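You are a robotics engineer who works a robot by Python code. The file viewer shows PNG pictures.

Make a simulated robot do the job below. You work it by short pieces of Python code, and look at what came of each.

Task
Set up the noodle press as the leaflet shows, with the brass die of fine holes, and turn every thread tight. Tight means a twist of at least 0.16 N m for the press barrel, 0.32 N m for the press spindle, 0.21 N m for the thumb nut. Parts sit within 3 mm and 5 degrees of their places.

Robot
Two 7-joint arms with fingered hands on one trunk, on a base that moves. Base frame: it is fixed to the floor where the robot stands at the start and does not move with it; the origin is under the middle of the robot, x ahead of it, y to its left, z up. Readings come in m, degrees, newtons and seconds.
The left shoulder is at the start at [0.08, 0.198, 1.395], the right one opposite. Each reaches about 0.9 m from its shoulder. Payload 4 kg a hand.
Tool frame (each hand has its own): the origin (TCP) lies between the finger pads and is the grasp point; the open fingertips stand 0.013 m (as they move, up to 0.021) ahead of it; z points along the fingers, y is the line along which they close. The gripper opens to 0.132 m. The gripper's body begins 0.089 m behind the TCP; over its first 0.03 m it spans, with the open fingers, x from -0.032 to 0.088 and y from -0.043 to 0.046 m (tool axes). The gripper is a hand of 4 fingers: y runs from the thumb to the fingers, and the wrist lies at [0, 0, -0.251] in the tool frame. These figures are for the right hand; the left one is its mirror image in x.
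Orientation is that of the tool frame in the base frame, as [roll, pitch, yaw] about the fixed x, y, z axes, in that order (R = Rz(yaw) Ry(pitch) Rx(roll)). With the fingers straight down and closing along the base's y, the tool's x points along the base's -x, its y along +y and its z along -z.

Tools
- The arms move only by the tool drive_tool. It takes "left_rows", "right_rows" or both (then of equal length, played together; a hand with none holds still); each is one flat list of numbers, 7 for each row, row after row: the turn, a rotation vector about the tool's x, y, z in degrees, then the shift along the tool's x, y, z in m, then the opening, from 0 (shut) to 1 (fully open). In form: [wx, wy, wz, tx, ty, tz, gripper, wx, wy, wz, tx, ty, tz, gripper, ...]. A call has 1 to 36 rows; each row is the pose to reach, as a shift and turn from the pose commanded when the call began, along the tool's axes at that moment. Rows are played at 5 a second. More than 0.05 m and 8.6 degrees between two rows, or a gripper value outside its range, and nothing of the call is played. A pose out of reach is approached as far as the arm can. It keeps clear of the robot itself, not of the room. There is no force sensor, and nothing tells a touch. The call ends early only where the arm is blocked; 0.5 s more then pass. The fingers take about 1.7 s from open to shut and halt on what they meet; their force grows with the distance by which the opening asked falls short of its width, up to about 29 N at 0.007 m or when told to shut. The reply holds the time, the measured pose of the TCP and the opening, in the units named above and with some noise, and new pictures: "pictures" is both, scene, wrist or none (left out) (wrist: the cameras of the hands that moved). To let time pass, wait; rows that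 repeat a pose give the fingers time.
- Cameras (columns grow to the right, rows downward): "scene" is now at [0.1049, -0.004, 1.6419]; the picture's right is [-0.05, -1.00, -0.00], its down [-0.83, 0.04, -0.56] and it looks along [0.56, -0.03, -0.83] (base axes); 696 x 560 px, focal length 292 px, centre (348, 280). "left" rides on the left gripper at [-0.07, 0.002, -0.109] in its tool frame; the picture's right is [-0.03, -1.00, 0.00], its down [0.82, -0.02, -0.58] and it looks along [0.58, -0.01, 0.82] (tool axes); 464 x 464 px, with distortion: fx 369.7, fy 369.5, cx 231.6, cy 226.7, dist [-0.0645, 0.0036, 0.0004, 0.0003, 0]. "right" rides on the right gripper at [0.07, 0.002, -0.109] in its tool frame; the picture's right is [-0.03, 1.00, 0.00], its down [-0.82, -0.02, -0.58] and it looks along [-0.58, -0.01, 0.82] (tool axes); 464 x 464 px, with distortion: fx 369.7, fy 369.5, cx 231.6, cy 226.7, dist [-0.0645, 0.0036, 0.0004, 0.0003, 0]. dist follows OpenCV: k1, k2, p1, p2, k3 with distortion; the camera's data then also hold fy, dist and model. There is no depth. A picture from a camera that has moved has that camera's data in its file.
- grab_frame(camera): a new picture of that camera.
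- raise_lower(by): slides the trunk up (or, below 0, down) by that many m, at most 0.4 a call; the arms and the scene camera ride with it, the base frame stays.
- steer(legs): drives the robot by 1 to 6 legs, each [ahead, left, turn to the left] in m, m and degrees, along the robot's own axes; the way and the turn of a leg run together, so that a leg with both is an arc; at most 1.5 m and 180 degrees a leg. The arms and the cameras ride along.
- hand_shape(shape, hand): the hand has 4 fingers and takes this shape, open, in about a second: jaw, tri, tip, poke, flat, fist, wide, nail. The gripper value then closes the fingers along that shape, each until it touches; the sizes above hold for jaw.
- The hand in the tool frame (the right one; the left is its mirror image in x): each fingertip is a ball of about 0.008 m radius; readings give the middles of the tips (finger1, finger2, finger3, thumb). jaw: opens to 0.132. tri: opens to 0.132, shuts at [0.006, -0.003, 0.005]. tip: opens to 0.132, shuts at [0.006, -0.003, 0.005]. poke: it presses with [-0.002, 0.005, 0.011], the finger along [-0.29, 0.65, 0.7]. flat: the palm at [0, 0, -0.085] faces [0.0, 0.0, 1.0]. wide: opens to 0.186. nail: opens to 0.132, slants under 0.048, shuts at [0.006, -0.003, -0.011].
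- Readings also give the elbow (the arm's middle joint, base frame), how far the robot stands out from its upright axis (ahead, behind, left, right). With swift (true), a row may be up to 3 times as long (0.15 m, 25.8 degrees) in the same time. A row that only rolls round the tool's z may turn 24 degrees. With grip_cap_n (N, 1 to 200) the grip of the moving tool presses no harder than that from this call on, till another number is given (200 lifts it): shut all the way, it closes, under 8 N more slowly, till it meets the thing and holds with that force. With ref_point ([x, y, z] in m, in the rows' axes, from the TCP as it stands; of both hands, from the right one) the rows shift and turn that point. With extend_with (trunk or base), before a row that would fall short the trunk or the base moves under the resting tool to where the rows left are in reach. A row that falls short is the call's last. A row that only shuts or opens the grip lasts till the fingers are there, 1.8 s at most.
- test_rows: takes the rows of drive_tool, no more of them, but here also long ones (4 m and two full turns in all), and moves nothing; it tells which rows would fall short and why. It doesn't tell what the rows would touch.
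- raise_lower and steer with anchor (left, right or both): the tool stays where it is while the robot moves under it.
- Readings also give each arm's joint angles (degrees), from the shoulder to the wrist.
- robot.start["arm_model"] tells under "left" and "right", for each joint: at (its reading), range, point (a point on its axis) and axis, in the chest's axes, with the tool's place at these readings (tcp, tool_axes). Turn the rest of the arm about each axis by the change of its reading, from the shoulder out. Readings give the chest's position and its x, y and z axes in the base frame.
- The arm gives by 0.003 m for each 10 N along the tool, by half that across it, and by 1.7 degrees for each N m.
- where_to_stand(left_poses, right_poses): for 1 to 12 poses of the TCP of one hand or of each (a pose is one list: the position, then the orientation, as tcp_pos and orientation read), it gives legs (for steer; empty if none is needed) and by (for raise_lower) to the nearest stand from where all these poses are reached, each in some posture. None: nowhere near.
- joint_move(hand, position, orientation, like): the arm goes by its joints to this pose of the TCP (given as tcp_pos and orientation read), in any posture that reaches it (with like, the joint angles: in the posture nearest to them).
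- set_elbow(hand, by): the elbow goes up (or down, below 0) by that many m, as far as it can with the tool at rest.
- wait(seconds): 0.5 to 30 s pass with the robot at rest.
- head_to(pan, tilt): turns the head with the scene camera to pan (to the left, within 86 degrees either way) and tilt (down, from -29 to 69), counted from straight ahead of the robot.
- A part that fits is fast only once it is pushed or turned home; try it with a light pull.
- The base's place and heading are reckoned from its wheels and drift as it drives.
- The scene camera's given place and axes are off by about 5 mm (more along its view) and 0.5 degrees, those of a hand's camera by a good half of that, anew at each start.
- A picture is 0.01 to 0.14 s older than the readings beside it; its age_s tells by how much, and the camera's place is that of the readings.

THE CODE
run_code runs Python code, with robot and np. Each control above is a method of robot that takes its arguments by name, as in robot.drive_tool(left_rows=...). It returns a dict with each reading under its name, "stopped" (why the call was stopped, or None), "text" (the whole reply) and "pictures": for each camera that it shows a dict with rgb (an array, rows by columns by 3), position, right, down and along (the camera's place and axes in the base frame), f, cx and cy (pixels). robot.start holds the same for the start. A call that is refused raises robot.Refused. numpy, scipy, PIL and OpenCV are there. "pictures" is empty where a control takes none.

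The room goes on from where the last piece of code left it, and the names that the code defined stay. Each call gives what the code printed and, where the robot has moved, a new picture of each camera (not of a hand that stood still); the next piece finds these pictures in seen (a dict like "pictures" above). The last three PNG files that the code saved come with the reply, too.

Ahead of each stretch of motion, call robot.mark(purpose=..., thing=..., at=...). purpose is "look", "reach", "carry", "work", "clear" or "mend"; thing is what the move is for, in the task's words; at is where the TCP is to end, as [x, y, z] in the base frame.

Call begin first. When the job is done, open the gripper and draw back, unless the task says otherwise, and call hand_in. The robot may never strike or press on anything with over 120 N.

Request:
begin()

```text
The code runs in /workdir/runs/start0.
time_s: 0.0
left_tcp_pos: [0.3837, 0.0596, 0.9864]
left_orientation: [-180.0, -0.1, 179.9]
left_gripper_width: 0.1318
left_shape: jaw
left_fingertips: [[-0.0185, 0.0737, 0.0051], [0.0184, 0.0746, 0.0055], [0.0179, -0.0742, 0.005], [-0.0185, -0.074, 0.0047]]
left_joint angles: [-24.3, -29.3, 64.4, 81.8, 109.7, 159.7, -136.0]
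left_elbow: [0.1197, 0.181, 1.1309]
right_tcp_pos: [0.3424, -0.306, 0.9873]
right_orientation: [-180.0, -0.1, 180.0]
right_gripper_width: 0.132
right_shape: jaw
right_fingertips: [[0.0177, 0.0736, 0.0049], [-0.0172, 0.0734, 0.005], [-0.0178, -0.0736, 0.0056], [0.0178, -0.0734, 0.0052]]
right_joint angles: [22.4, -41.7, 67.4, 90.8, 110.9, 158.4, -1.6]
right_elbow: [0.0739, -0.1961, 1.1333]
trunk travel left (down, up): [-0.805, 0.035]
robot x, y, heading: [-0.0002, 0.0009, 0.0]
stands out: [0.479, 0.275, 0.305, 0.389]
chest position: [0.0007, 0.0009, 1.3941]
chest axes: [[1.0, 0.0, -0.0011], [0.0, 1.0, 0.0004], [0.0011, -0.0004, 1.0]]
head pan, tilt: [-2.6, 55.8]
at 0 s; pictures: scene, right, left
```

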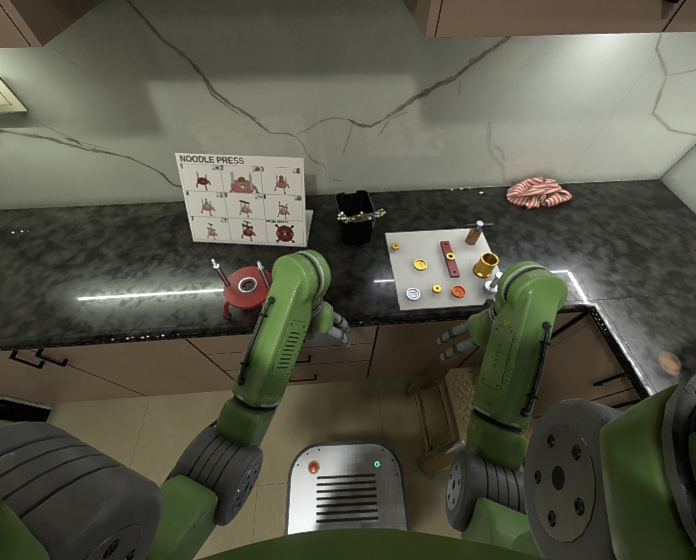

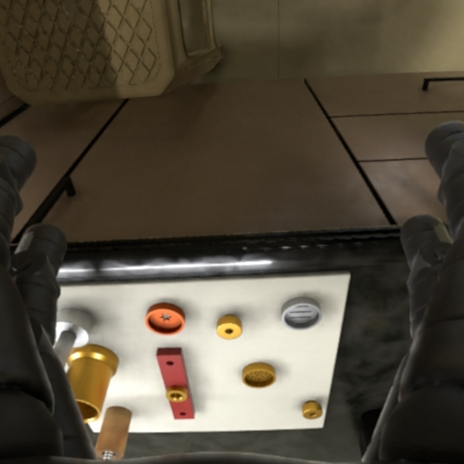

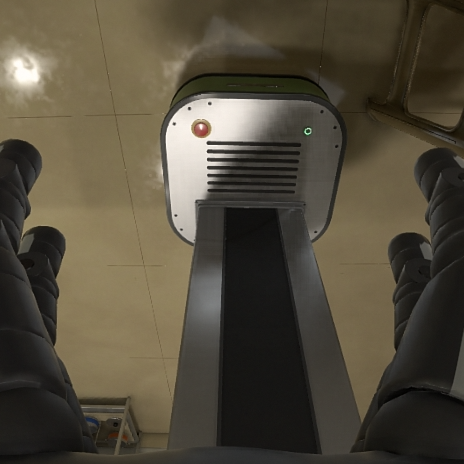

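```python
from PIL import Image
import cv2, json
s=robot.start
print([k for k in s.keys()])
for k,v in s['pictures'].items():
    print(k,{a:b for a,b in v.items() if a!='rgb'})
print(s['arm_model'])
def crop(pic,box,sc,name):
    im=Image.fromarray(pic['rgb'] if isinstance(pic,dict) else pic).crop(box)
    im=im.resize((int(im.width*sc),int(im.height*sc)),Image.BICUBIC); im.save(name)
P=s['pictures']
crop(P['scene'],(165,140,325,330),6,'a.png')
crop(P['scene'],(370,205,530,325),7,'b.png')
crop(P['right'],(30,260,370,464),3,'c.png')
```

```text
['stopped', 'text', 'time_s', 'left_tcp_pos', 'left_orientation', 'left_gripper_width', 'left_shape', 'left_fingertips', 'left_joint angles', 'left_elbow', 'right_tcp_pos', 'right_orientation', 'right_gripper_width', 'right_shape', 'right_fingertips', 'right_joint angles', 'right_elbow', 'trunk travel left (down, up)', 'robot x, y, heading', 'stands out', 'chest position', 'chest axes', 'head pan, tilt', 'pictures', 'arm_model']
scene {'position': array([ 0.1049, -0.004 ,  1.6419]), 'right': array([-4.600e-02, -9.989e-01, -4.000e-04]), 'down': array([-0.8268,  0.0383, -0.5612]), 'along': array([ 0.5606, -0.0255, -0.8277]), 'f': 291.7, 'cx': 348.0, 'cy': 280.0, 'age_s': 0.106}
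right {'position': array([ 0.2736, -0.3038,  1.0954]), 'right': array([0.0256, 0.9997, 0.0017]), 'down': array([ 0.8167, -0.0218,  0.5766]), 'along': array([ 0.5764, -0.0133, -0.8171]), 'f': 369.7, 'cx': 231.6, 'cy': 226.7, 'fy': 369.5, 'dist': array([-0.0645,  0.0036,  0.0004,  0.0003,  0.    ]), 'model': 'radial', 'age_s': 0.101}
left {'position': array([0.4546, 0.0602, 1.0955]), 'right': array([ 0.0266, -0.9997,  0.0023]), 'down': array([-0.8157, -0.0204,  0.5781]), 'along': array([-0.5779, -0.0172, -0.816 ]), 'f': 369.7, 'cx': 231.6, 'cy': 226.7, 'fy': 369.5, 'dist': array([-0.0645,  0.0036,  0.0004,  0.0003,  0.    ]), 'model': 'radial', 'age_s': 0.101}
{'left': {'at': [-24.32, -29.28, 64.45, 81.79, 109.66, 159.74, -136.02], 'range': [[-107.0, 107.0], [-66.0, 124.0], [-26.0, 95.0], [2.0, 147.0], [-164.0, 164.0], [-164.0, 164.0], [-172.0, 172.0]], 'point': [[0.0784, 0.1982, 0.1002], [0.0785, 0.1981, 0.0001], [0.0038, 0.2319, -0.1464], [0.119, 0.1798, -0.2628], [0.2131, 0.1373, -0.2505], [0.3815, 0.0612, -0.1563], [0.3816, 0.0611, -0.2263]], 'axis': [[-0.0011, 0.0004, 1.0], [-0.4119, -0.9112, -0.0001], [-0.4119, -0.9112, -0.0001], [-0.4119, -0.9112, -0.0001], [-0.8117, 0.3669, -0.4545], [-0.6238, 0.6015, 0.4991], [-0.0012, 0.0005, 1.0]], 'slides': [False, False, False, False, False, False, False], 'tcp': [0.3818, 0.061, -0.4076], 'tool_axes': [[-1.0, -0.0001, -0.0012], [-0.0001, 1.0, -0.0005], [0.0012, -0.0005, -1.0]]}, 'right': {'at': [22.41, -41.66, 67.44, 90.8, 110.86, 158.44, -1.55], 'range': [[-107.0, 107.0], [-66.0, 124.0], [-26.0, 95.0], [2.0, 147.0], [-164.0, 164.0], [-164.0, 164.0], [-172.0, 172.0]], 'point': [[0.0784, -0.1969, 0.1004], [0.0785, -0.197, 0.0003], [-0.0245, -0.1545, -0.1253], [0.0731, -0.1947, -0.2607], [0.1688, -0.2341, -0.2491], [0.3402, -0.3048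, -0.156], [0.3403, -0.3049, -0.226]], 'axis': [[0.0011, -0.0004, -1.0], [-0.3812, -0.9245, 0.0], [-0.3812, -0.9245, 0.0], [-0.3812, -0.9245, 0.0], [0.8263, -0.3407, 0.4486], [0.8664, -0.0237, -0.4988], [0.0016, -0.0004, -1.0]], 'slides': [False, False, False, False, False, False, False], 'tcp': [0.3406, -0.3049, -0.4074], 'tool_axes': [[-1.0, 0.0001, -0.0015], [0.0001, 1.0, -0.0004], [0.0016, -0.0004, -1.0]]}}
at 0 s; pictures: a.png, b.png, c.png
```

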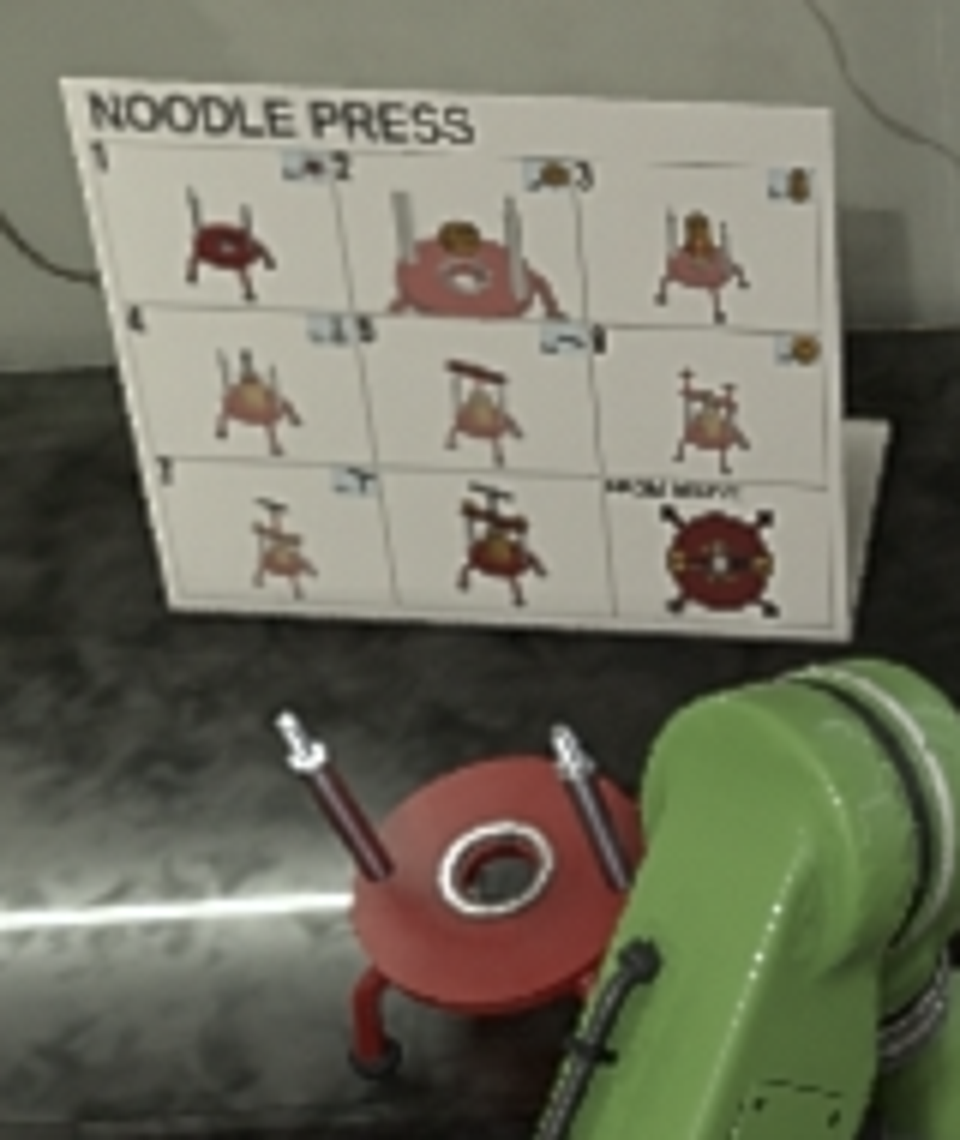

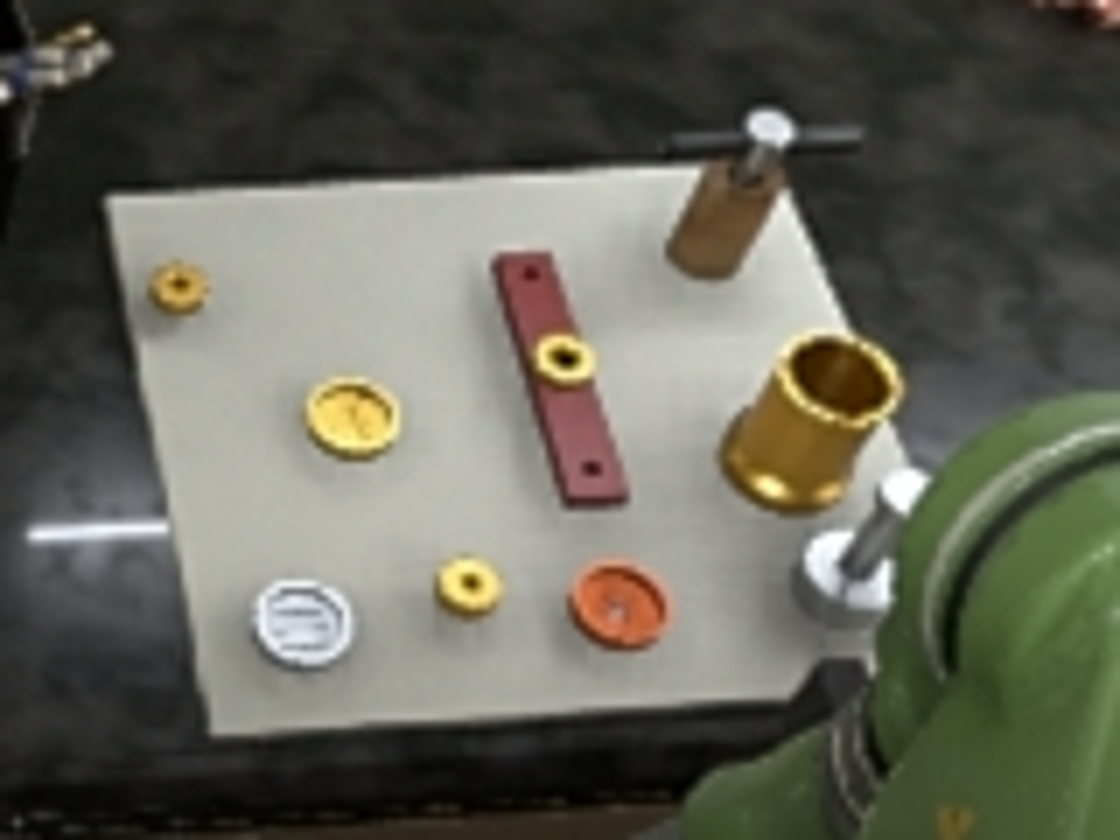

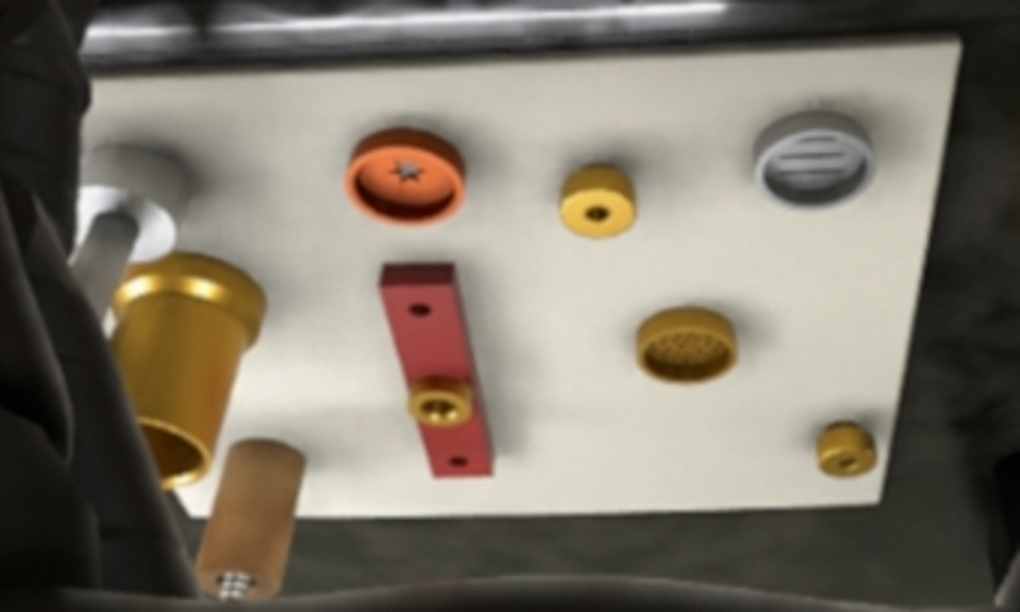

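```python
from scipy.spatial.transform import Rotation as Rot, Slerp
np.set_printoptions(precision=4,suppress=True,linewidth=150)
def camR(p): return np.array([p['right'],p['down'],p['along']],float).T
def ray(p,u,v):
    fx=p['f']; fy=p.get('fy',fx)
    if 'dist' in p:
        K=np.array([[fx,0,p['cx']],[0,fy,p['cy']],[0,0,1.]])
        x,y=cv2.undistortPoints(np.array([[[u,v]]],float),K,np.array(p['dist'],float))[0,0]
    else: x,y=(u-p['cx'])/fx,(v-p['cy'])/fy
    d=camR(p)@np.array([x,y,1.]); return np.array(p['position'],float),d/np.linalg.norm(d)
def proj(p,X):
    X=np.atleast_2d(np.array(X,float)); c=(X-p['position'])@camR(p)
    x=c[:,0]/c[:,2]; y=c[:,1]/c[:,2]
    if 'dist' in p:
        k1,k2,p1,p2,k3=p['dist']; r2=x*x+y*y; f=1+k1*r2+k2*r2*r2+k3*r2**3
        x,y=x*f+2*p1*x*y+p2*(r2+2*x*x), y*f+p1*(r2+2*y*y)+2*p2*x*y
    o=np.c_[p['cx']+p['f']*x,p['cy']+p.get('fy',p['f'])*y]
    return o[0] if len(o)==1 else o
def onz(p,u,v,z):
    o,d=ray(p,u,v); return o+d*(z-o[2])/d[2]
def tri(*obs):
    A=np.zeros((3,3));b=np.zeros(3);rs=[]
    for p,u,v in obs:
        o,d=ray(p,u,v);M=np.eye(3)-np.outer(d,d);A+=M;b+=M@o;rs.append((o,M))
    X=np.linalg.solve(A,b); return X,[round(float(np.linalg.norm(M@(X-o))),4) for o,M in rs]
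S0,R0=P['scene'],P['right']
def sb(x,y): return (S0,370+x/7-.5,205+y/7-.5)
def rc(x,y): return (R0,30+x/3-.5,260+y/3-.5)
for n,a,b in [('matFL',(106,197),(881,503)),('matNL',(212,737),(961,38)),('nutA',(180,284),(848,461)),('nutB',(470,582),(597,213)),('die',(353,413),(687,355)),('steel',(302,620),(814,170)),('orange',(620,601),(405,186)),('barhole1',(531,273),(458,461)),('barhole2',(592,468),(419,309)),('bush',(565,357),(440,407))]:
    print(n,*tri(sb(*a),rc(*b)))
fr=[robot.grab_frame(camera='scene') for i in range(12)]
print(fr[0].keys())
```

```text
matFL [ 0.8763 -0.1762  0.8111] [0.0061, 0.0061]
matNL [ 0.5398 -0.1883  0.8116] [0.0041, 0.0041]
nutA [ 0.7986 -0.2047  0.8272] [0.0055, 0.0055]
nutB [ 0.6107 -0.3182  0.8254] [0.0039, 0.0039]
die [ 0.7172 -0.2827  0.819 ] [0.0048, 0.0048]
steel [ 0.5954 -0.2369  0.8207] [0.0041, 0.0041]
orange [ 0.6038 -0.3913  0.8158] [0.0033, 0.0033]
barhole1 [ 0.8077 -0.3943  0.8178] [0.0049, 0.0049]
barhole2 [ 0.6804 -0.3961  0.8175] [0.0038, 0.0038]
bush [ 0.7439 -0.3946  0.8259] [0.0048, 0.0048]
dict_keys(['stopped', 'text', 'taken', 'pictures'])
at 0 s; pictures: none, as the robot has not moved
```

```python
def stack(cam,n=8):
    fr=[robot.grab_frame(camera=cam)['pictures'][cam] for i in range(n)]
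    p=dict(fr[-1]); p['rgb']=np.mean([f['rgb'].astype(float) for f in fr],0).round().astype(np.uint8)
    for k in ('position','right','down','along'): p[k]=np.mean([f[k] for f in fr],0)
    return p
S1=stack('scene',16)
print({a:b for a,b in S1.items() if a!='rgb'})
src=np.float32([[175.3,153],[303.5,158],[306.5,246.5],[193,241]])
M=cv2.getPerspectiveTransform(src,np.float32([[0,0],[1300,0],[1300,1000],[0,1000]]))
Image.fromarray(cv2.warpPerspective(S1['rgb'],M,(1300,1000),flags=cv2.INTER_LANCZOS4)).save('a.png')
crop(S1,(195,235,405,340),6,'b.png')
for n,uv in [('foot',(227,317)),('leafL',(193,241)),('leafR',(306.5,246.5)),('edge',(228,337)),('edge2',(380,321)),('edge3',(590,305)),('cup',(358,243))]:
    print(n,onz(S1,*uv,0.808))
for z in (0.85,0.87,0.89): print(z,onz(S1,247.7,284.8,z),onz(S1,229,285.7,z))
```

```text
{'position': array([ 0.1049, -0.004 ,  1.6419]), 'right': array([-0.046 , -0.9989, -0.0004]), 'down': array([-0.8268,  0.0383, -0.5612]), 'along': array([ 0.5606, -0.0255, -0.8277]), 'f': 291.7, 'cx': 348.0, 'cy': 280.0, 'age_s': 0.106}
foot [0.5455 0.3613 0.808 ]
leafL [0.8758 0.5503 0.808 ]
leafR [0.8283 0.1186 0.808 ]
edge [0.4768 0.3456 0.808 ]
edge2 [ 0.509  -0.1233  0.808 ]
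edge3 [ 0.5347 -0.8139  0.808 ]
cup [ 0.8367 -0.0752  0.808 ]
0.85 [0.6375 0.2975 0.85  ] [0.6368 0.3575 0.85  ]
0.87 [0.6241 0.2899 0.87  ] [0.6234 0.3484 0.87  ]
0.89 [0.6106 0.2823 0.89  ] [0.6099 0.3392 0.89  ]
at 0 s; pictures: a.png, b.png
```

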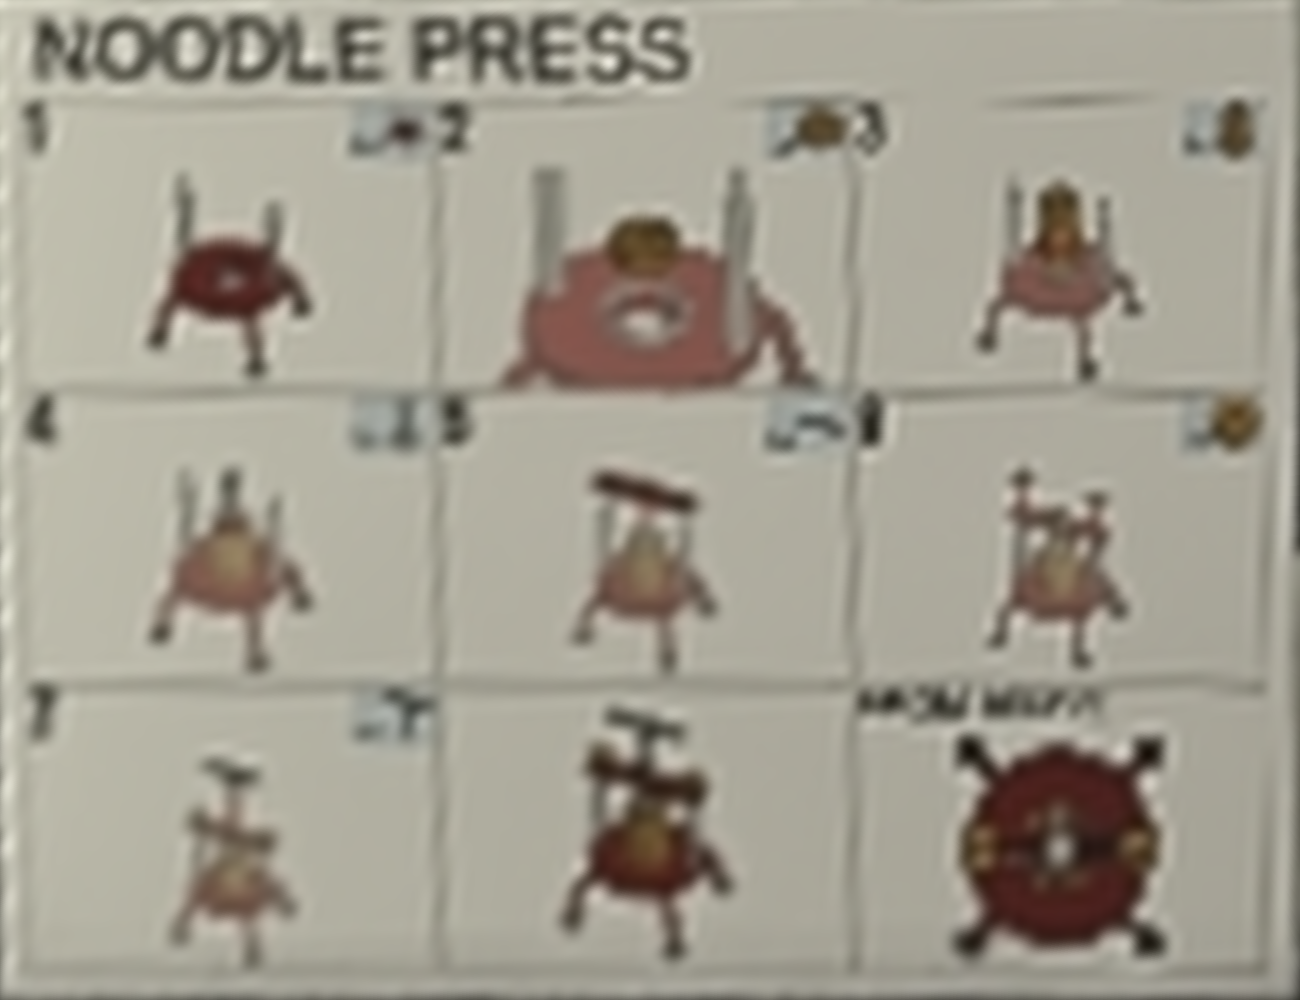

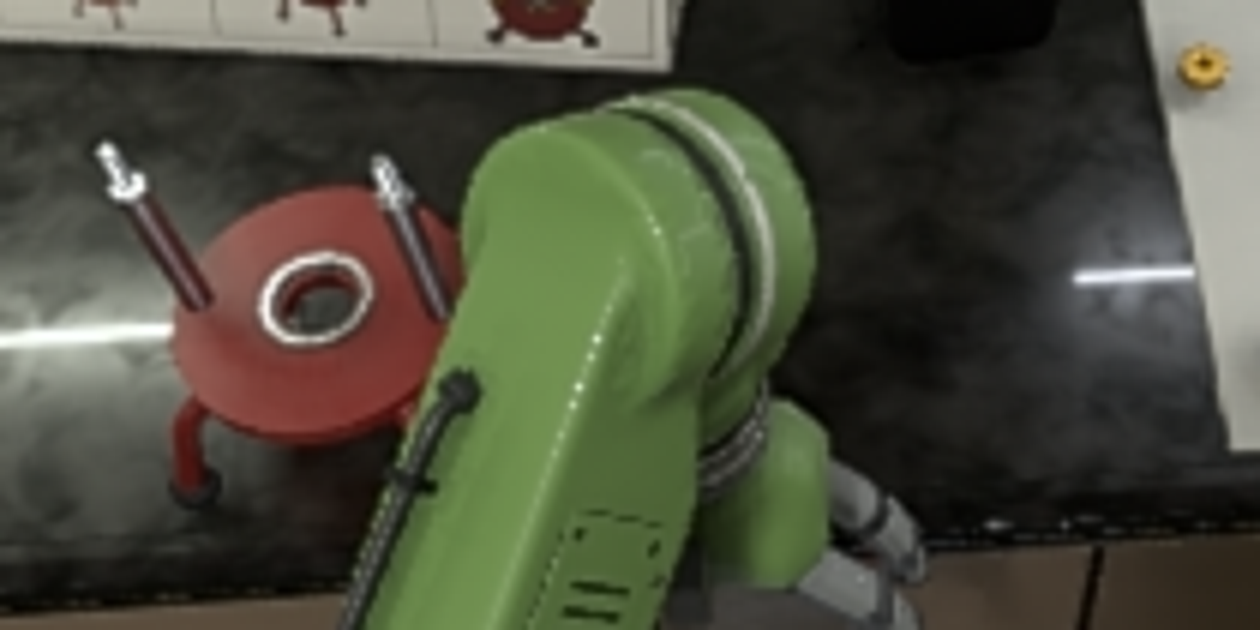

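```python
crop(S1,(270,300,610,560),4,'a.png')
L0=P['left']
for z in (0.2,0.25,0.3,0.35):
    print(z,onz(S1,345,442,z),onz(S1,288,500,z),onz(S1,406,500,z),'|',onz(L0,255,97,z),onz(L0,162,140,z),onz(L0,346,140,z))
print('stool',[onz(S1,u,v,0) for u,v in [(408,392),(422,470),(446,460)]],[onz(L0,u,v,0) for u,v in [(372,103),(460,145)]])
print('cab bottom',[onz(S1,u,v,0.1) for u,v in [(60,401),(230,390),(365,378)]])
print('handles',[onz(S1,u,v,0.3) for u,v in [(290,379),(316,377)]])
for n,uv,z in [('barrel',(370+788/7,205+462/7),0.815),('piston',(370+850/7,205+580/7),0.825),('holder',(370+705/7,205+250/7),0.812)]: print(n,onz(S1,uv[0]-.5,uv[1]-.5,z))
print(tri(sb(840,378),rc(165,452)))
AM=s['arm_model']
def fk(hand,q,full=False):
    m=AM[hand]; R=np.eye(3); t=np.zeros(3); pts=[];axs=[]
    for i in range(7):
        a=np.array(m['axis'][i]); a/=np.linalg.norm(a); p=np.array(m['point'][i])
        pts.append(R@p+t); axs.append(R@a)
        Ri=Rot.from_rotvec(a*np.radians(q[i]-m['at'][i])).as_matrix()
        t=R@(p-Ri@p)+t; R=R@Ri
    T=R@np.array(m['tcp'])+t; A=R@np.array(m['tool_axes']).T
    return (T,A,np.array(pts),np.array(axs)) if full else (T,A)
print(robot.where_to_stand(right_poses=[[0.717,-0.283,0.82,180,0,180],[0.80,-0.205,0.82,180,0,180],[0.69,-0.51,0.88,180,0,180],[0.62,0.29,0.88,180,0,180],[0.62,0.355,1.03,180,0,180],[0.62,0.29,1.12,180,0,180]])['text'])
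```

```text
0.2 [0.2339 0.0036 0.2   ] [0.0432 0.2367 0.2   ] [ 0.0218 -0.229   0.2   ] | [ 0.2024 -0.0045  0.2   ] [0.0878 0.2265 0.2   ] [ 0.1008 -0.2452  0.2   ]
0.25 [0.2294 0.0034 0.25  ] [0.0454 0.2284 0.25  ] [ 0.0247 -0.2212  0.25  ] | [ 0.2165 -0.0009  0.25  ] [0.1083 0.2173 0.25  ] [ 0.1206 -0.2281  0.25  ]
0.3 [0.2249 0.0031 0.3   ] [0.0475 0.22   0.3   ] [ 0.0275 -0.2134  0.3   ] | [0.2306 0.0027 0.3   ] [0.1288 0.208  0.3   ] [ 0.1403 -0.2111  0.3   ]
0.35 [0.2204 0.0029 0.35  ] [0.0496 0.2117 0.35  ] [ 0.0304 -0.2056  0.35  ] | [0.2447 0.0063 0.35  ] [0.1492 0.1987 0.35  ] [ 0.1601 -0.194   0.35  ]
stool [array([ 0.4727, -0.3444,  0.    ]), array([ 0.1192, -0.3534,  0.    ]), array([ 0.1538, -0.4759,  0.    ])] [array([ 0.1409, -0.3688,  0.    ]), array([ 0.0202, -0.6902,  0.    ])]
cab bottom [array([0.4875, 1.4165, 0.1   ]), array([0.5017, 0.5792, 0.1   ]), array([ 0.5299, -0.1115,  0.1   ])]
handles [array([0.486 , 0.2413, 0.3   ]), array([0.4895, 0.1241, 0.3   ])]
barrel [ 0.6834 -0.5002  0.815 ]
piston [ 0.6067 -0.5026  0.825 ]
holder [ 0.8274 -0.5002  0.812 ]
(array([ 0.6839, -0.492 ,  0.8797]), [0.0077, 0.0077])
legs: [[0.15, 0.0, 0.0], [0.0, 0.0, 30.0]]
by: -0.1
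at 0 s; pictures: scene, a.png
```

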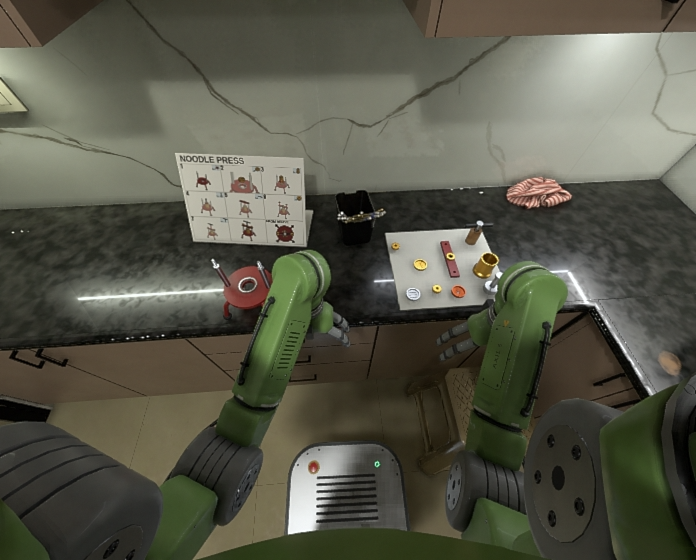

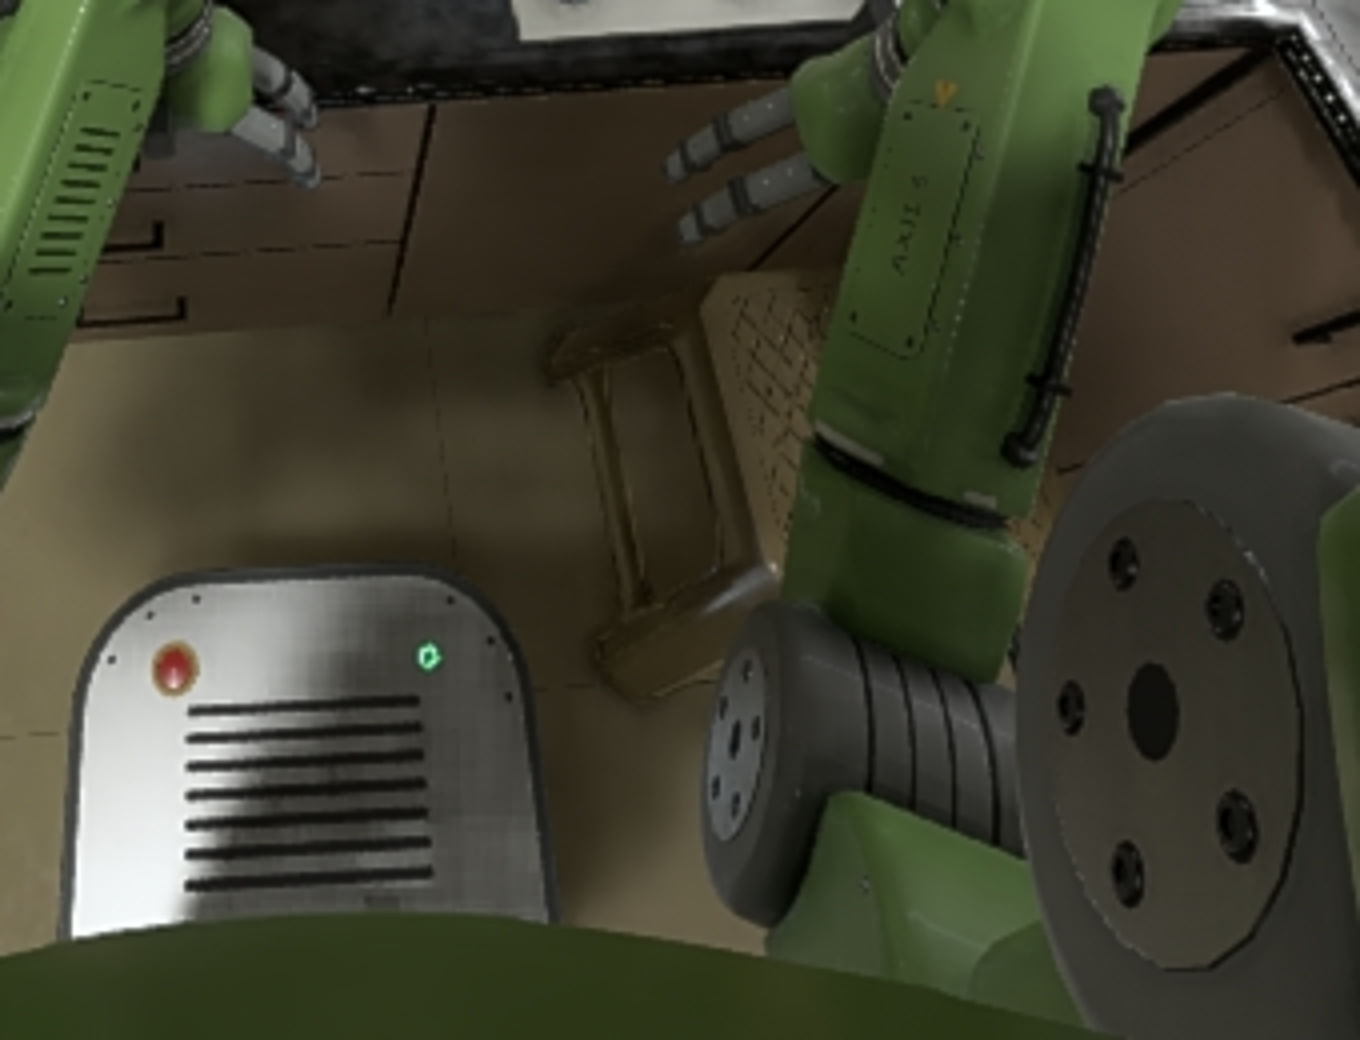

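```python
from scipy.optimize import least_squares
def ik(hand,pos,R,chest,hd,q0=None,tries=12,w0=0.002):
    Rc=Rot.from_euler('z',hd,degrees=True).as_matrix()
    pt=Rc.T@(np.array(pos)-chest); Rt=Rc.T@R
    rg=np.array(AM[hand]['range']); lo,hi=rg[:,0]+2,rg[:,1]-2
    rs=np.random.RandomState(0); best=None
    qa=np.array(AM[hand]['at'] if q0 is None else q0,float)
    for k in range(tries):
        x0=np.clip(qa,lo+.1,hi-.1) if k==0 else rs.uniform(lo,hi)
        def f(q):
            T,A=fk(hand,q); return np.r_[(T-pt)*10,Rot.from_matrix(A@Rt.T).as_rotvec(),w0*np.radians(q-qa)]
        r=least_squares(f,x0,bounds=(lo,hi),max_nfev=80); e=np.linalg.norm(r.fun[:6])
        d=np.linalg.norm(r.x-qa)
        sc=(e>3e-3)*1e3*(1+e)+d/10
        if best is None or sc<best[0]: best=(sc,e,r.x)
        if k==0 and e<3e-3: break
    return round(best[1],4),best[2].round(0)
def Rdown(yaw): return Rot.from_euler('xyz',[180,0,yaw],degrees=True).as_matrix()
def Rleft(az,pitch):  # tool z at azimuth az, pitched down; camera on top
    a,p=np.radians([az,pitch]); z=np.array([np.cos(a)*np.cos(p),np.sin(a)*np.cos(p),-np.sin(p)])
    x=np.array([-np.cos(a)*np.sin(p),-np.sin(a)*np.sin(p),-np.cos(p)]); return np.c_[x,np.cross(z,x),z]
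ch=np.array([0.19,0.005,1.295]);hd=22
for n,p in [('die',(0.717,-0.283,0.82)),('nutA',(0.8,-0.205,0.82)),('nutB',(0.61,-0.318,0.82)),('barrel',(0.683,-0.5,0.87)),('piston',(0.607,-0.5,0.88)),('spindle',(0.827,-0.5,0.92)),('spindle',(0.827,-0.5,1.02)),('seat',(0.62,0.29,0.88)),('postL',(0.62,0.355,1.03)),('postR',(0.62,0.225,1.03)),('top',(0.62,0.29,1.12)),('mid',(0.62,-0.1,1.08))]:
    print(n,*ik('right',p,Rdown(180),ch,hd,tries=3))
C=np.array([0.62,0.29,0.93])
for az in (-10,-25,-40):
  for el in (20,30,40):
    d=0.34; a,e=np.radians([az,el]); cam=C-d*np.array([np.cos(a)*np.cos(e),np.sin(a)*np.cos(e),-np.sin(e)])
    R=Rleft(az,el-35); tcp=cam-R@np.array([-0.07,0.002,-0.109])
    print(az,el,tcp,*ik('left',tcp,R,ch,hd,tries=6))
```

```text
die 0.0 [ 42.  -9.  44.  72. 128. 137.  18.]
nutA 0.0 [ 29.   7.  36.  61. 132. 132.  35.]
nutB 0.0 [ 54. -28.  51.  85. 126. 140.   4.]
barrel 0.0 [ 67.  12.  41.  55. 127. 139.  -8.]
piston 0.0 [ 74.  -2.  54.  61. 121. 146. -21.]
spindle 0.0 [ 58.  50.  15.  35. 136. 125.  10.]
spindle 0.0 [ 58.  54.  23.  35. 121. 146.  -4.]
seat 0.0 [-35.  24.  26.  59. 125. 141.  92.]
postL 0.0 [-39.  45.  32.  41. 108. 162.  78.]
postR 0.0 [-31.   5.  88.  25. 108. 162.  70.]
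top 0.0121 [-35.  34.  80.   4. 108. 162.  75.]
mid 0.4044 [ 12. -63.  93. 110. 108. 162.  27.]
-10 20 [0.4265 0.3221 1.0069] 0.0002 [  69.  -44.   19.  110.  149. -127.   43.]
-10 30 [0.4426 0.3192 1.0398] 0.0001 [  65.  -56.   36.  114.  136. -119.   46.]
-10 40 [0.4641 0.3155 1.0693] 0.0 [  56.  -64.   49.  120.  120. -109.   50.]
-25 20 [0.4414 0.3711 1.0069] 0.0004 [  61.  -42.   53.   71. -130.  140.  124.]
-25 30 [0.4562 0.3642 1.0398] 0.0 [  59.  -64.   90.   58.  144. -135.   46.]
-25 40 [0.476  0.3549 1.0693] 0.0 [  54.  -64.   85.   78.  132. -127.   54.]
-40 20 [0.4685 0.4145 1.0069] 0.0002 [  53.  -15.   41.   60. -141.  155.  117.]
-40 30 [0.481  0.404  1.0398] 0.0 [  52.  -26.   62.   59. -144.  149.  126.]
-40 40 [0.4977 0.39   1.0693] 0.0001 [  49.  -41.   93.   44.  144. -144.   62.]
at 0 s; pictures: none, as the robot has not moved
```

```python
def Rsteep(az,pitch): # left: camera underneath / on the robot's side, looks forward
    R=Rleft(az,pitch); return np.c_[-R[:,0],-R[:,1],R[:,2]]
ch=np.array([0.19,0.005,1.394])
for n,p in [('die',(0.717,-0.283,0.82)),('nutA',(0.8,-0.205,0.82)),('spindle',(0.827,-0.5,0.92)),('seat',(0.62,0.29,0.88)),('postL',(0.62,0.355,1.0)),('postR',(0.62,0.225,1.03)),('top',(0.62,0.29,1.14)),('mid',(0.70,-0.1,1.05)),('mid',(0.70,0.05,1.12))]:
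    print(n,*ik('right',p,Rdown(180),ch,hd,tries=2))
for az in (-10,-30,-50):
  for el in (15,25,35):
    d=0.34; a,e=np.radians([az,el]); cam=C-d*np.array([np.cos(a)*np.cos(e),np.sin(a)*np.cos(e),-np.sin(e)])
    R=Rsteep(az,el+35); tcp=cam-R@np.array([-0.07,0.002,-0.109])
    print(az,el,tcp,*ik('left',tcp,R,ch,hd,q0=[30,-30,60,80,130,140,30],tries=1))
```

```text
die 0.0 [ 42.  -5.  33.  64. 143. 112.  34.]
nutA 0.0 [ 29.  12.  25.  52. 146. 107.  49.]
spindle 0.0001 [ 58.  60.  -3.  24. 150.  98.  24.]
seat 0.0 [-35.  25.  20.  49. 142. 115. 109.]
postL 0.0 [-39.  41.  18.  46. 132. 131. 103.]
postR 0.0 [-31.   6.  53.  58. 108. 162.  70.]
top 0.0 [-35.  24.  68.  26. 108. 162.  75.]
mid 0.0 [ 14. -30.  88.  59. 108. 162.  25.]
mid 0.1299 [ -7. -19.  93.  50. 108. 162.  46.]
-10 15 [0.4187 0.3275 0.9795] 0.1449 [ 35. -23.  -2. 145. 162. 135. -15.]
-10 25 [0.4303 0.3255 1.0143] 0.0 [ 26. -52.  47. 123. 162. 124.  -3.]
-10 35 [0.4476 0.3224 1.0465] 0.0 [ 12. -54.  68. 111. 141. 140.  -2.]
-30 15 [0.4437 0.3941 0.9795] 0.0001 [ 44. -18.  20. 114. 162. 150. -49.]
-30 25 [0.4538 0.3882 1.0143] 0.0 [ 34. -43.  68.  90. 157. 142. -39.]
-30 35 [0.4691 0.3795 1.0465] 0.0 [ 23. -47.  84.  82. 142. 147. -35.]
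-50 15 [0.4899 0.4481 0.9795] 0.0 [ 39. -16.  62.  57. 160. 148. -69.]
-50 25 [0.4975 0.4391 1.0143] 0.0 [ 32. -23.  76.  55. 150. 149. -64.]
-50 35 [0.5088 0.4257 1.0465] 0.0 [ 24. -28.  90.  51. 140. 150. -59.]
at 0 s; pictures: none, as the robot has not moved
```

```python
from scipy.interpolate import PchipInterpolator
def eul(o): return Rot.from_euler('xyz',o,degrees=True).as_matrix()
CMD={}; LAST={'r':s}
def meas(hand,r=None):
    r=r or LAST['r']; return np.array(r[hand+'_tcp_pos']),eul(r[hand+'_orientation'])
def sync(hand,r=None,g=None):
    p,R=meas(hand,r); CMD[hand]=[p,R,CMD[hand][2] if (g is None and hand in CMD) else (1.0 if g is None else g)]
sync('left',s,1.0); sync('right',s,1.0)
def show(r,hands=('right',)):
    LAST['r']=r
    print('t',r.get('time_s'),'stopped',r['stopped'])
    for h in hands: print(' ',h,r[h+'_tcp_pos'],r[h+'_orientation'],'w',r[h+'_gripper_width'],'q',r[h+'_joint angles'])
def plan(hand,wps,step=0.04,rot=8.0,ease=True,n=None,blend=0.0):
    """wps: list of (pos,R,grip); None keeps the last. Gives absolute poses, row by row."""
    ps=[CMD[hand][0]];Rs=[CMD[hand][1]];gs=[CMD[hand][2]]
    for p,R,g in wps:
        ps.append(ps[-1] if p is None else np.array(p,float));Rs.append(Rs[-1] if R is None else R);gs.append(gs[-1] if g is None else g)
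    ps=np.array(ps); ro=Rot.from_matrix(Rs)
    c=[max(np.linalg.norm(ps[i+1]-ps[i])/step,np.degrees((ro[i].inv()*ro[i+1]).magnitude())/rot,1e-3) for i in range(len(ps)-1)]
    T=np.r_[0,np.cumsum(c)]; sl=Slerp(T,ro); f=PchipInterpolator(T,ps) if len(T)>2 else (lambda t: ps[0]+np.outer(t/T[-1],ps[1]-ps[0]))
    N=n or max(1,int(np.ceil(T[-1]+(1.5 if ease and T[-1]>1 else 0))))
    while True:
        w=np.ones(N)
        if ease and N>=4: w[0]=w[-1]=0.45; w[1]=w[-2]=0.85
        t=np.clip(np.cumsum(w)/w.sum()*T[-1],0,T[-1])
        Pp=f(t);RR=sl(t)
        dp=np.linalg.norm(np.diff(np.r_[ps[:1],Pp],axis=0),axis=1).max()
        al=Rot.concatenate([ro[0],RR]); dr=np.degrees((al[:-1].inv()*al[1:]).magnitude()).max()
        if dp<0.049 and dr<max(8.5,rot*1.04): break
        N+=1
    return [(Pp[i],RR[i].as_matrix(),float(np.interp(t[i],T,gs))) for i in range(N)]
def torows(hand,poses):
    p0,R0_,_=CMD[hand]; out=[]; prev=np.zeros(3)
    for p,R,g in poses:
        w=Rot.from_matrix(R0_.T@R).as_rotvec(degrees=True); a=np.linalg.norm(w)
        if a>1e-6:
            cands=[w*(1+k*360/a) for k in (-2,-1,0,1)]; w=min(cands,key=lambda c:np.linalg.norm(c-prev))
        prev=w; out+=[*w,*(R0_.T@(p-p0)),min(1,max(0,g))]
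    return [float(round(x,5)) for x in out]
def play(hand,poses,pictures=None,quiet=False,**kw):
    r=None
    for i in range(0,len(poses),36):
        ch_=poses[i:i+36]; a={hand+'_rows':torows(hand,ch_)}
        if pictures and i+36>=len(poses): a['pictures']=pictures
        r=robot.drive_tool(**a,**kw); CMD[hand]=list(ch_[-1]); LAST['r']=r
        if r['stopped']:
            print(r['text']); break
    if not quiet or r['stopped']:
        show(r,(hand,)); p,R=meas(hand,r); print('  err mm',(p-CMD[hand][0])*1000,'deg',Rot.from_matrix(R@CMD[hand][1].T).as_rotvec(degrees=True).round(2))
    return r
def test(hand,poses): print(len(poses),robot.test_rows(**{hand+'_rows':torows(hand,poses[:36])})['text'])
pl=plan('left',[((0.393,0.25,1.03),Rsteep(-52,65),1.0)])
test('left',pl)
```

```text
18 every row is in reach
left fingertips at the last pose, as now bent (base frame): [[0.325, 0.217, 1.019], [0.345, 0.191, 1.034], [0.461, 0.282, 1.034], [0.441, 0.308, 1.019]]
at 0 s; pictures: scene
```

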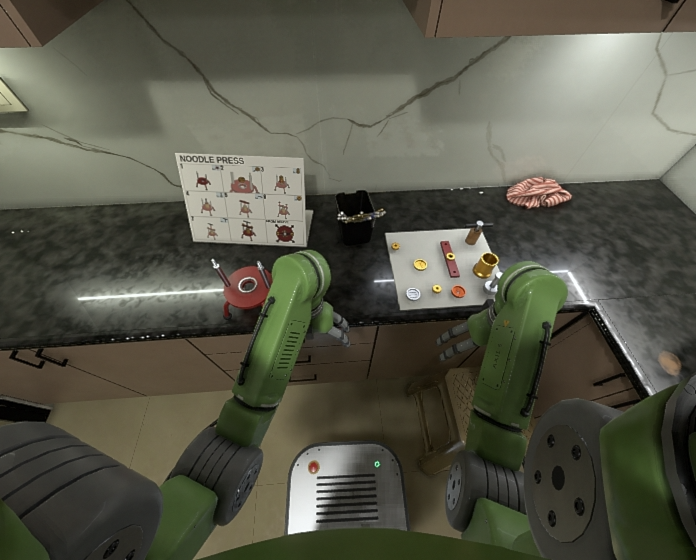

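```python
robot.mark(purpose='reach',thing='noodle press stand',at=[0.393,0.25,1.03])
r=play('left',pl,pictures='both')
PA=r['pictures']
robot.mark(purpose='reach',thing='brass die of fine holes',at=[0.622,-0.145,0.987])
r=robot.steer(legs=[[0.19,-0.022,22]]); print(r['text']); LAST['r']=r
sync('left');sync('right')
```

```text
t 4.2 stopped None
  left [0.3929, 0.25, 1.0316] [-179.7, -25.2, -52.1] w 0.1318 q [29.1, -29.6, 50.9, 104.6, 133.3, 164.9, -50.9]
  err mm [-0.1  0.   1.6] deg [ 0.01 -0.34  0.03]
time_s: 7.4
left_tcp_pos: [0.4652, 0.3944, 1.0293]
left_orientation: [-179.9, -25.1, -30.1]
left_gripper_width: 0.1318
left_shape: jaw
left_fingertips: [[-0.0185, 0.0737, 0.0051], [0.0184, 0.0746, 0.0055], [0.0179, -0.0742, 0.005], [-0.0185, -0.074, 0.0047]]
left_joint angles: [29.0, -30.4, 52.7, 103.7, 133.2, 165.0, -50.8]
left_elbow: [0.1997, 0.2374, 1.1076]
right_tcp_pos: [0.6268, -0.1402, 0.9864]
right_orientation: [180.0, -0.2, -158.1]
right_gripper_width: 0.132
right_shape: jaw
right_fingertips: [[0.0177, 0.0736, 0.0049], [-0.0172, 0.0734, 0.005], [-0.0178, -0.0736, 0.0056], [0.0178, -0.0734, 0.0052]]
right_joint angles: [22.4, -39.7, 64.6, 92.7, 107.6, 162.0, -4.8]
right_elbow: [0.3385, -0.1387, 1.1277]
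trunk travel left (down, up): [-0.805, 0.035]
robot x, y, heading: [0.1956, 0.0149, 21.7]
stands out: [0.478, 0.275, 0.388, 0.388]
chest position: [0.1964, 0.0168, 1.3954]
chest axes: [[0.9276, 0.3736, -0.0027], [-0.3736, 0.9276, 0.0], [0.0025, 0.001, 1.0]]
head pan, tilt: [-2.6, 55.8]
at 7 s; pictures: scene, right, left
```

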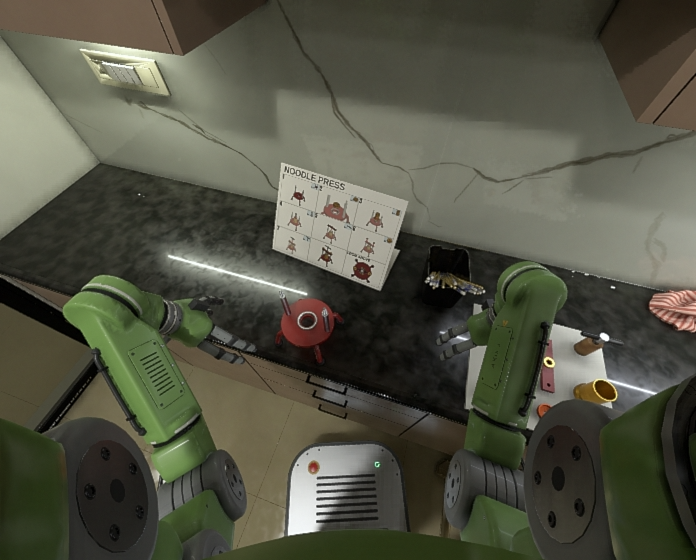

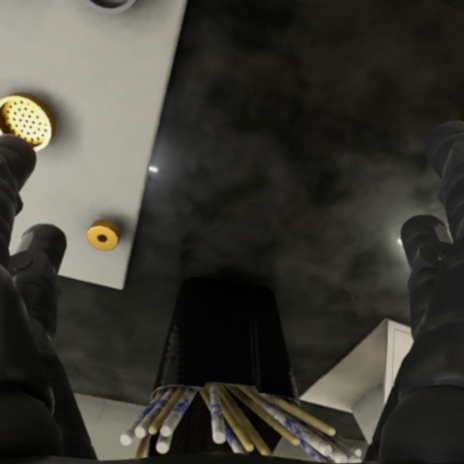

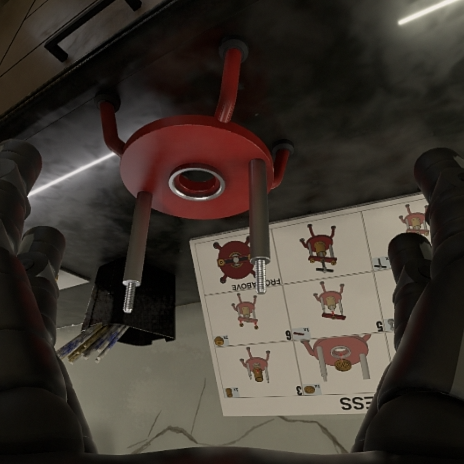

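```python
L1=stack('left',10); S2=stack('scene',10); R1=stack('right',8)
def rot180(p): return p['rgb'][::-1,::-1]
im=Image.fromarray(L1['rgb']).crop((180,190,440,425)).rotate(180); im=im.resize((im.width*5,im.height*5),Image.LANCZOS); im.save('a.png')
def grid(pic,box,sc,name,step=10,gain=1.0,marks=None):
    a=np.clip((pic['rgb'].astype(float)/255)**(1/gain)*255,0,255).astype(np.uint8)
    im=np.array(Image.fromarray(a).crop(box).resize((int((box[2]-box[0])*sc),int((box[3]-box[1])*sc)),Image.BICUBIC))
    im=np.ascontiguousarray(im)
    for u in range((box[0]//step+1)*step,box[2],step):
        x=int((u-box[0]+.5)*sc); cv2.line(im,(x,0),(x,8),(0,255,255),1); cv2.putText(im,str(u),(x-12,20),0,0.38,(0,255,255),1)
    for v in range((box[1]//step+1)*step,box[3],step):
        y=int((v-box[1]+.5)*sc); cv2.line(im,(0,y),(8,y),(0,255,255),1); cv2.putText(im,str(v),(10,y+4),0,0.38,(0,255,255),1)
    if marks is not None:
        for u,v in np.atleast_2d(marks):
            if np.isfinite(u) and abs(u)<5000 and abs(v)<5000: cv2.circle(im,(int(round((u-box[0]+.5)*sc)),int(round((v-box[1]+.5)*sc))),1,(0,255,0),-1)
    Image.fromarray(im).save(name)
grid(L1,(85,30,305,325),4,'b.png',20,1.4)
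grid(S2,(265,280,355,370),10,'c.png',10,1.3)
```

```text
at 7 s; pictures: a.png, b.png, c.png
```

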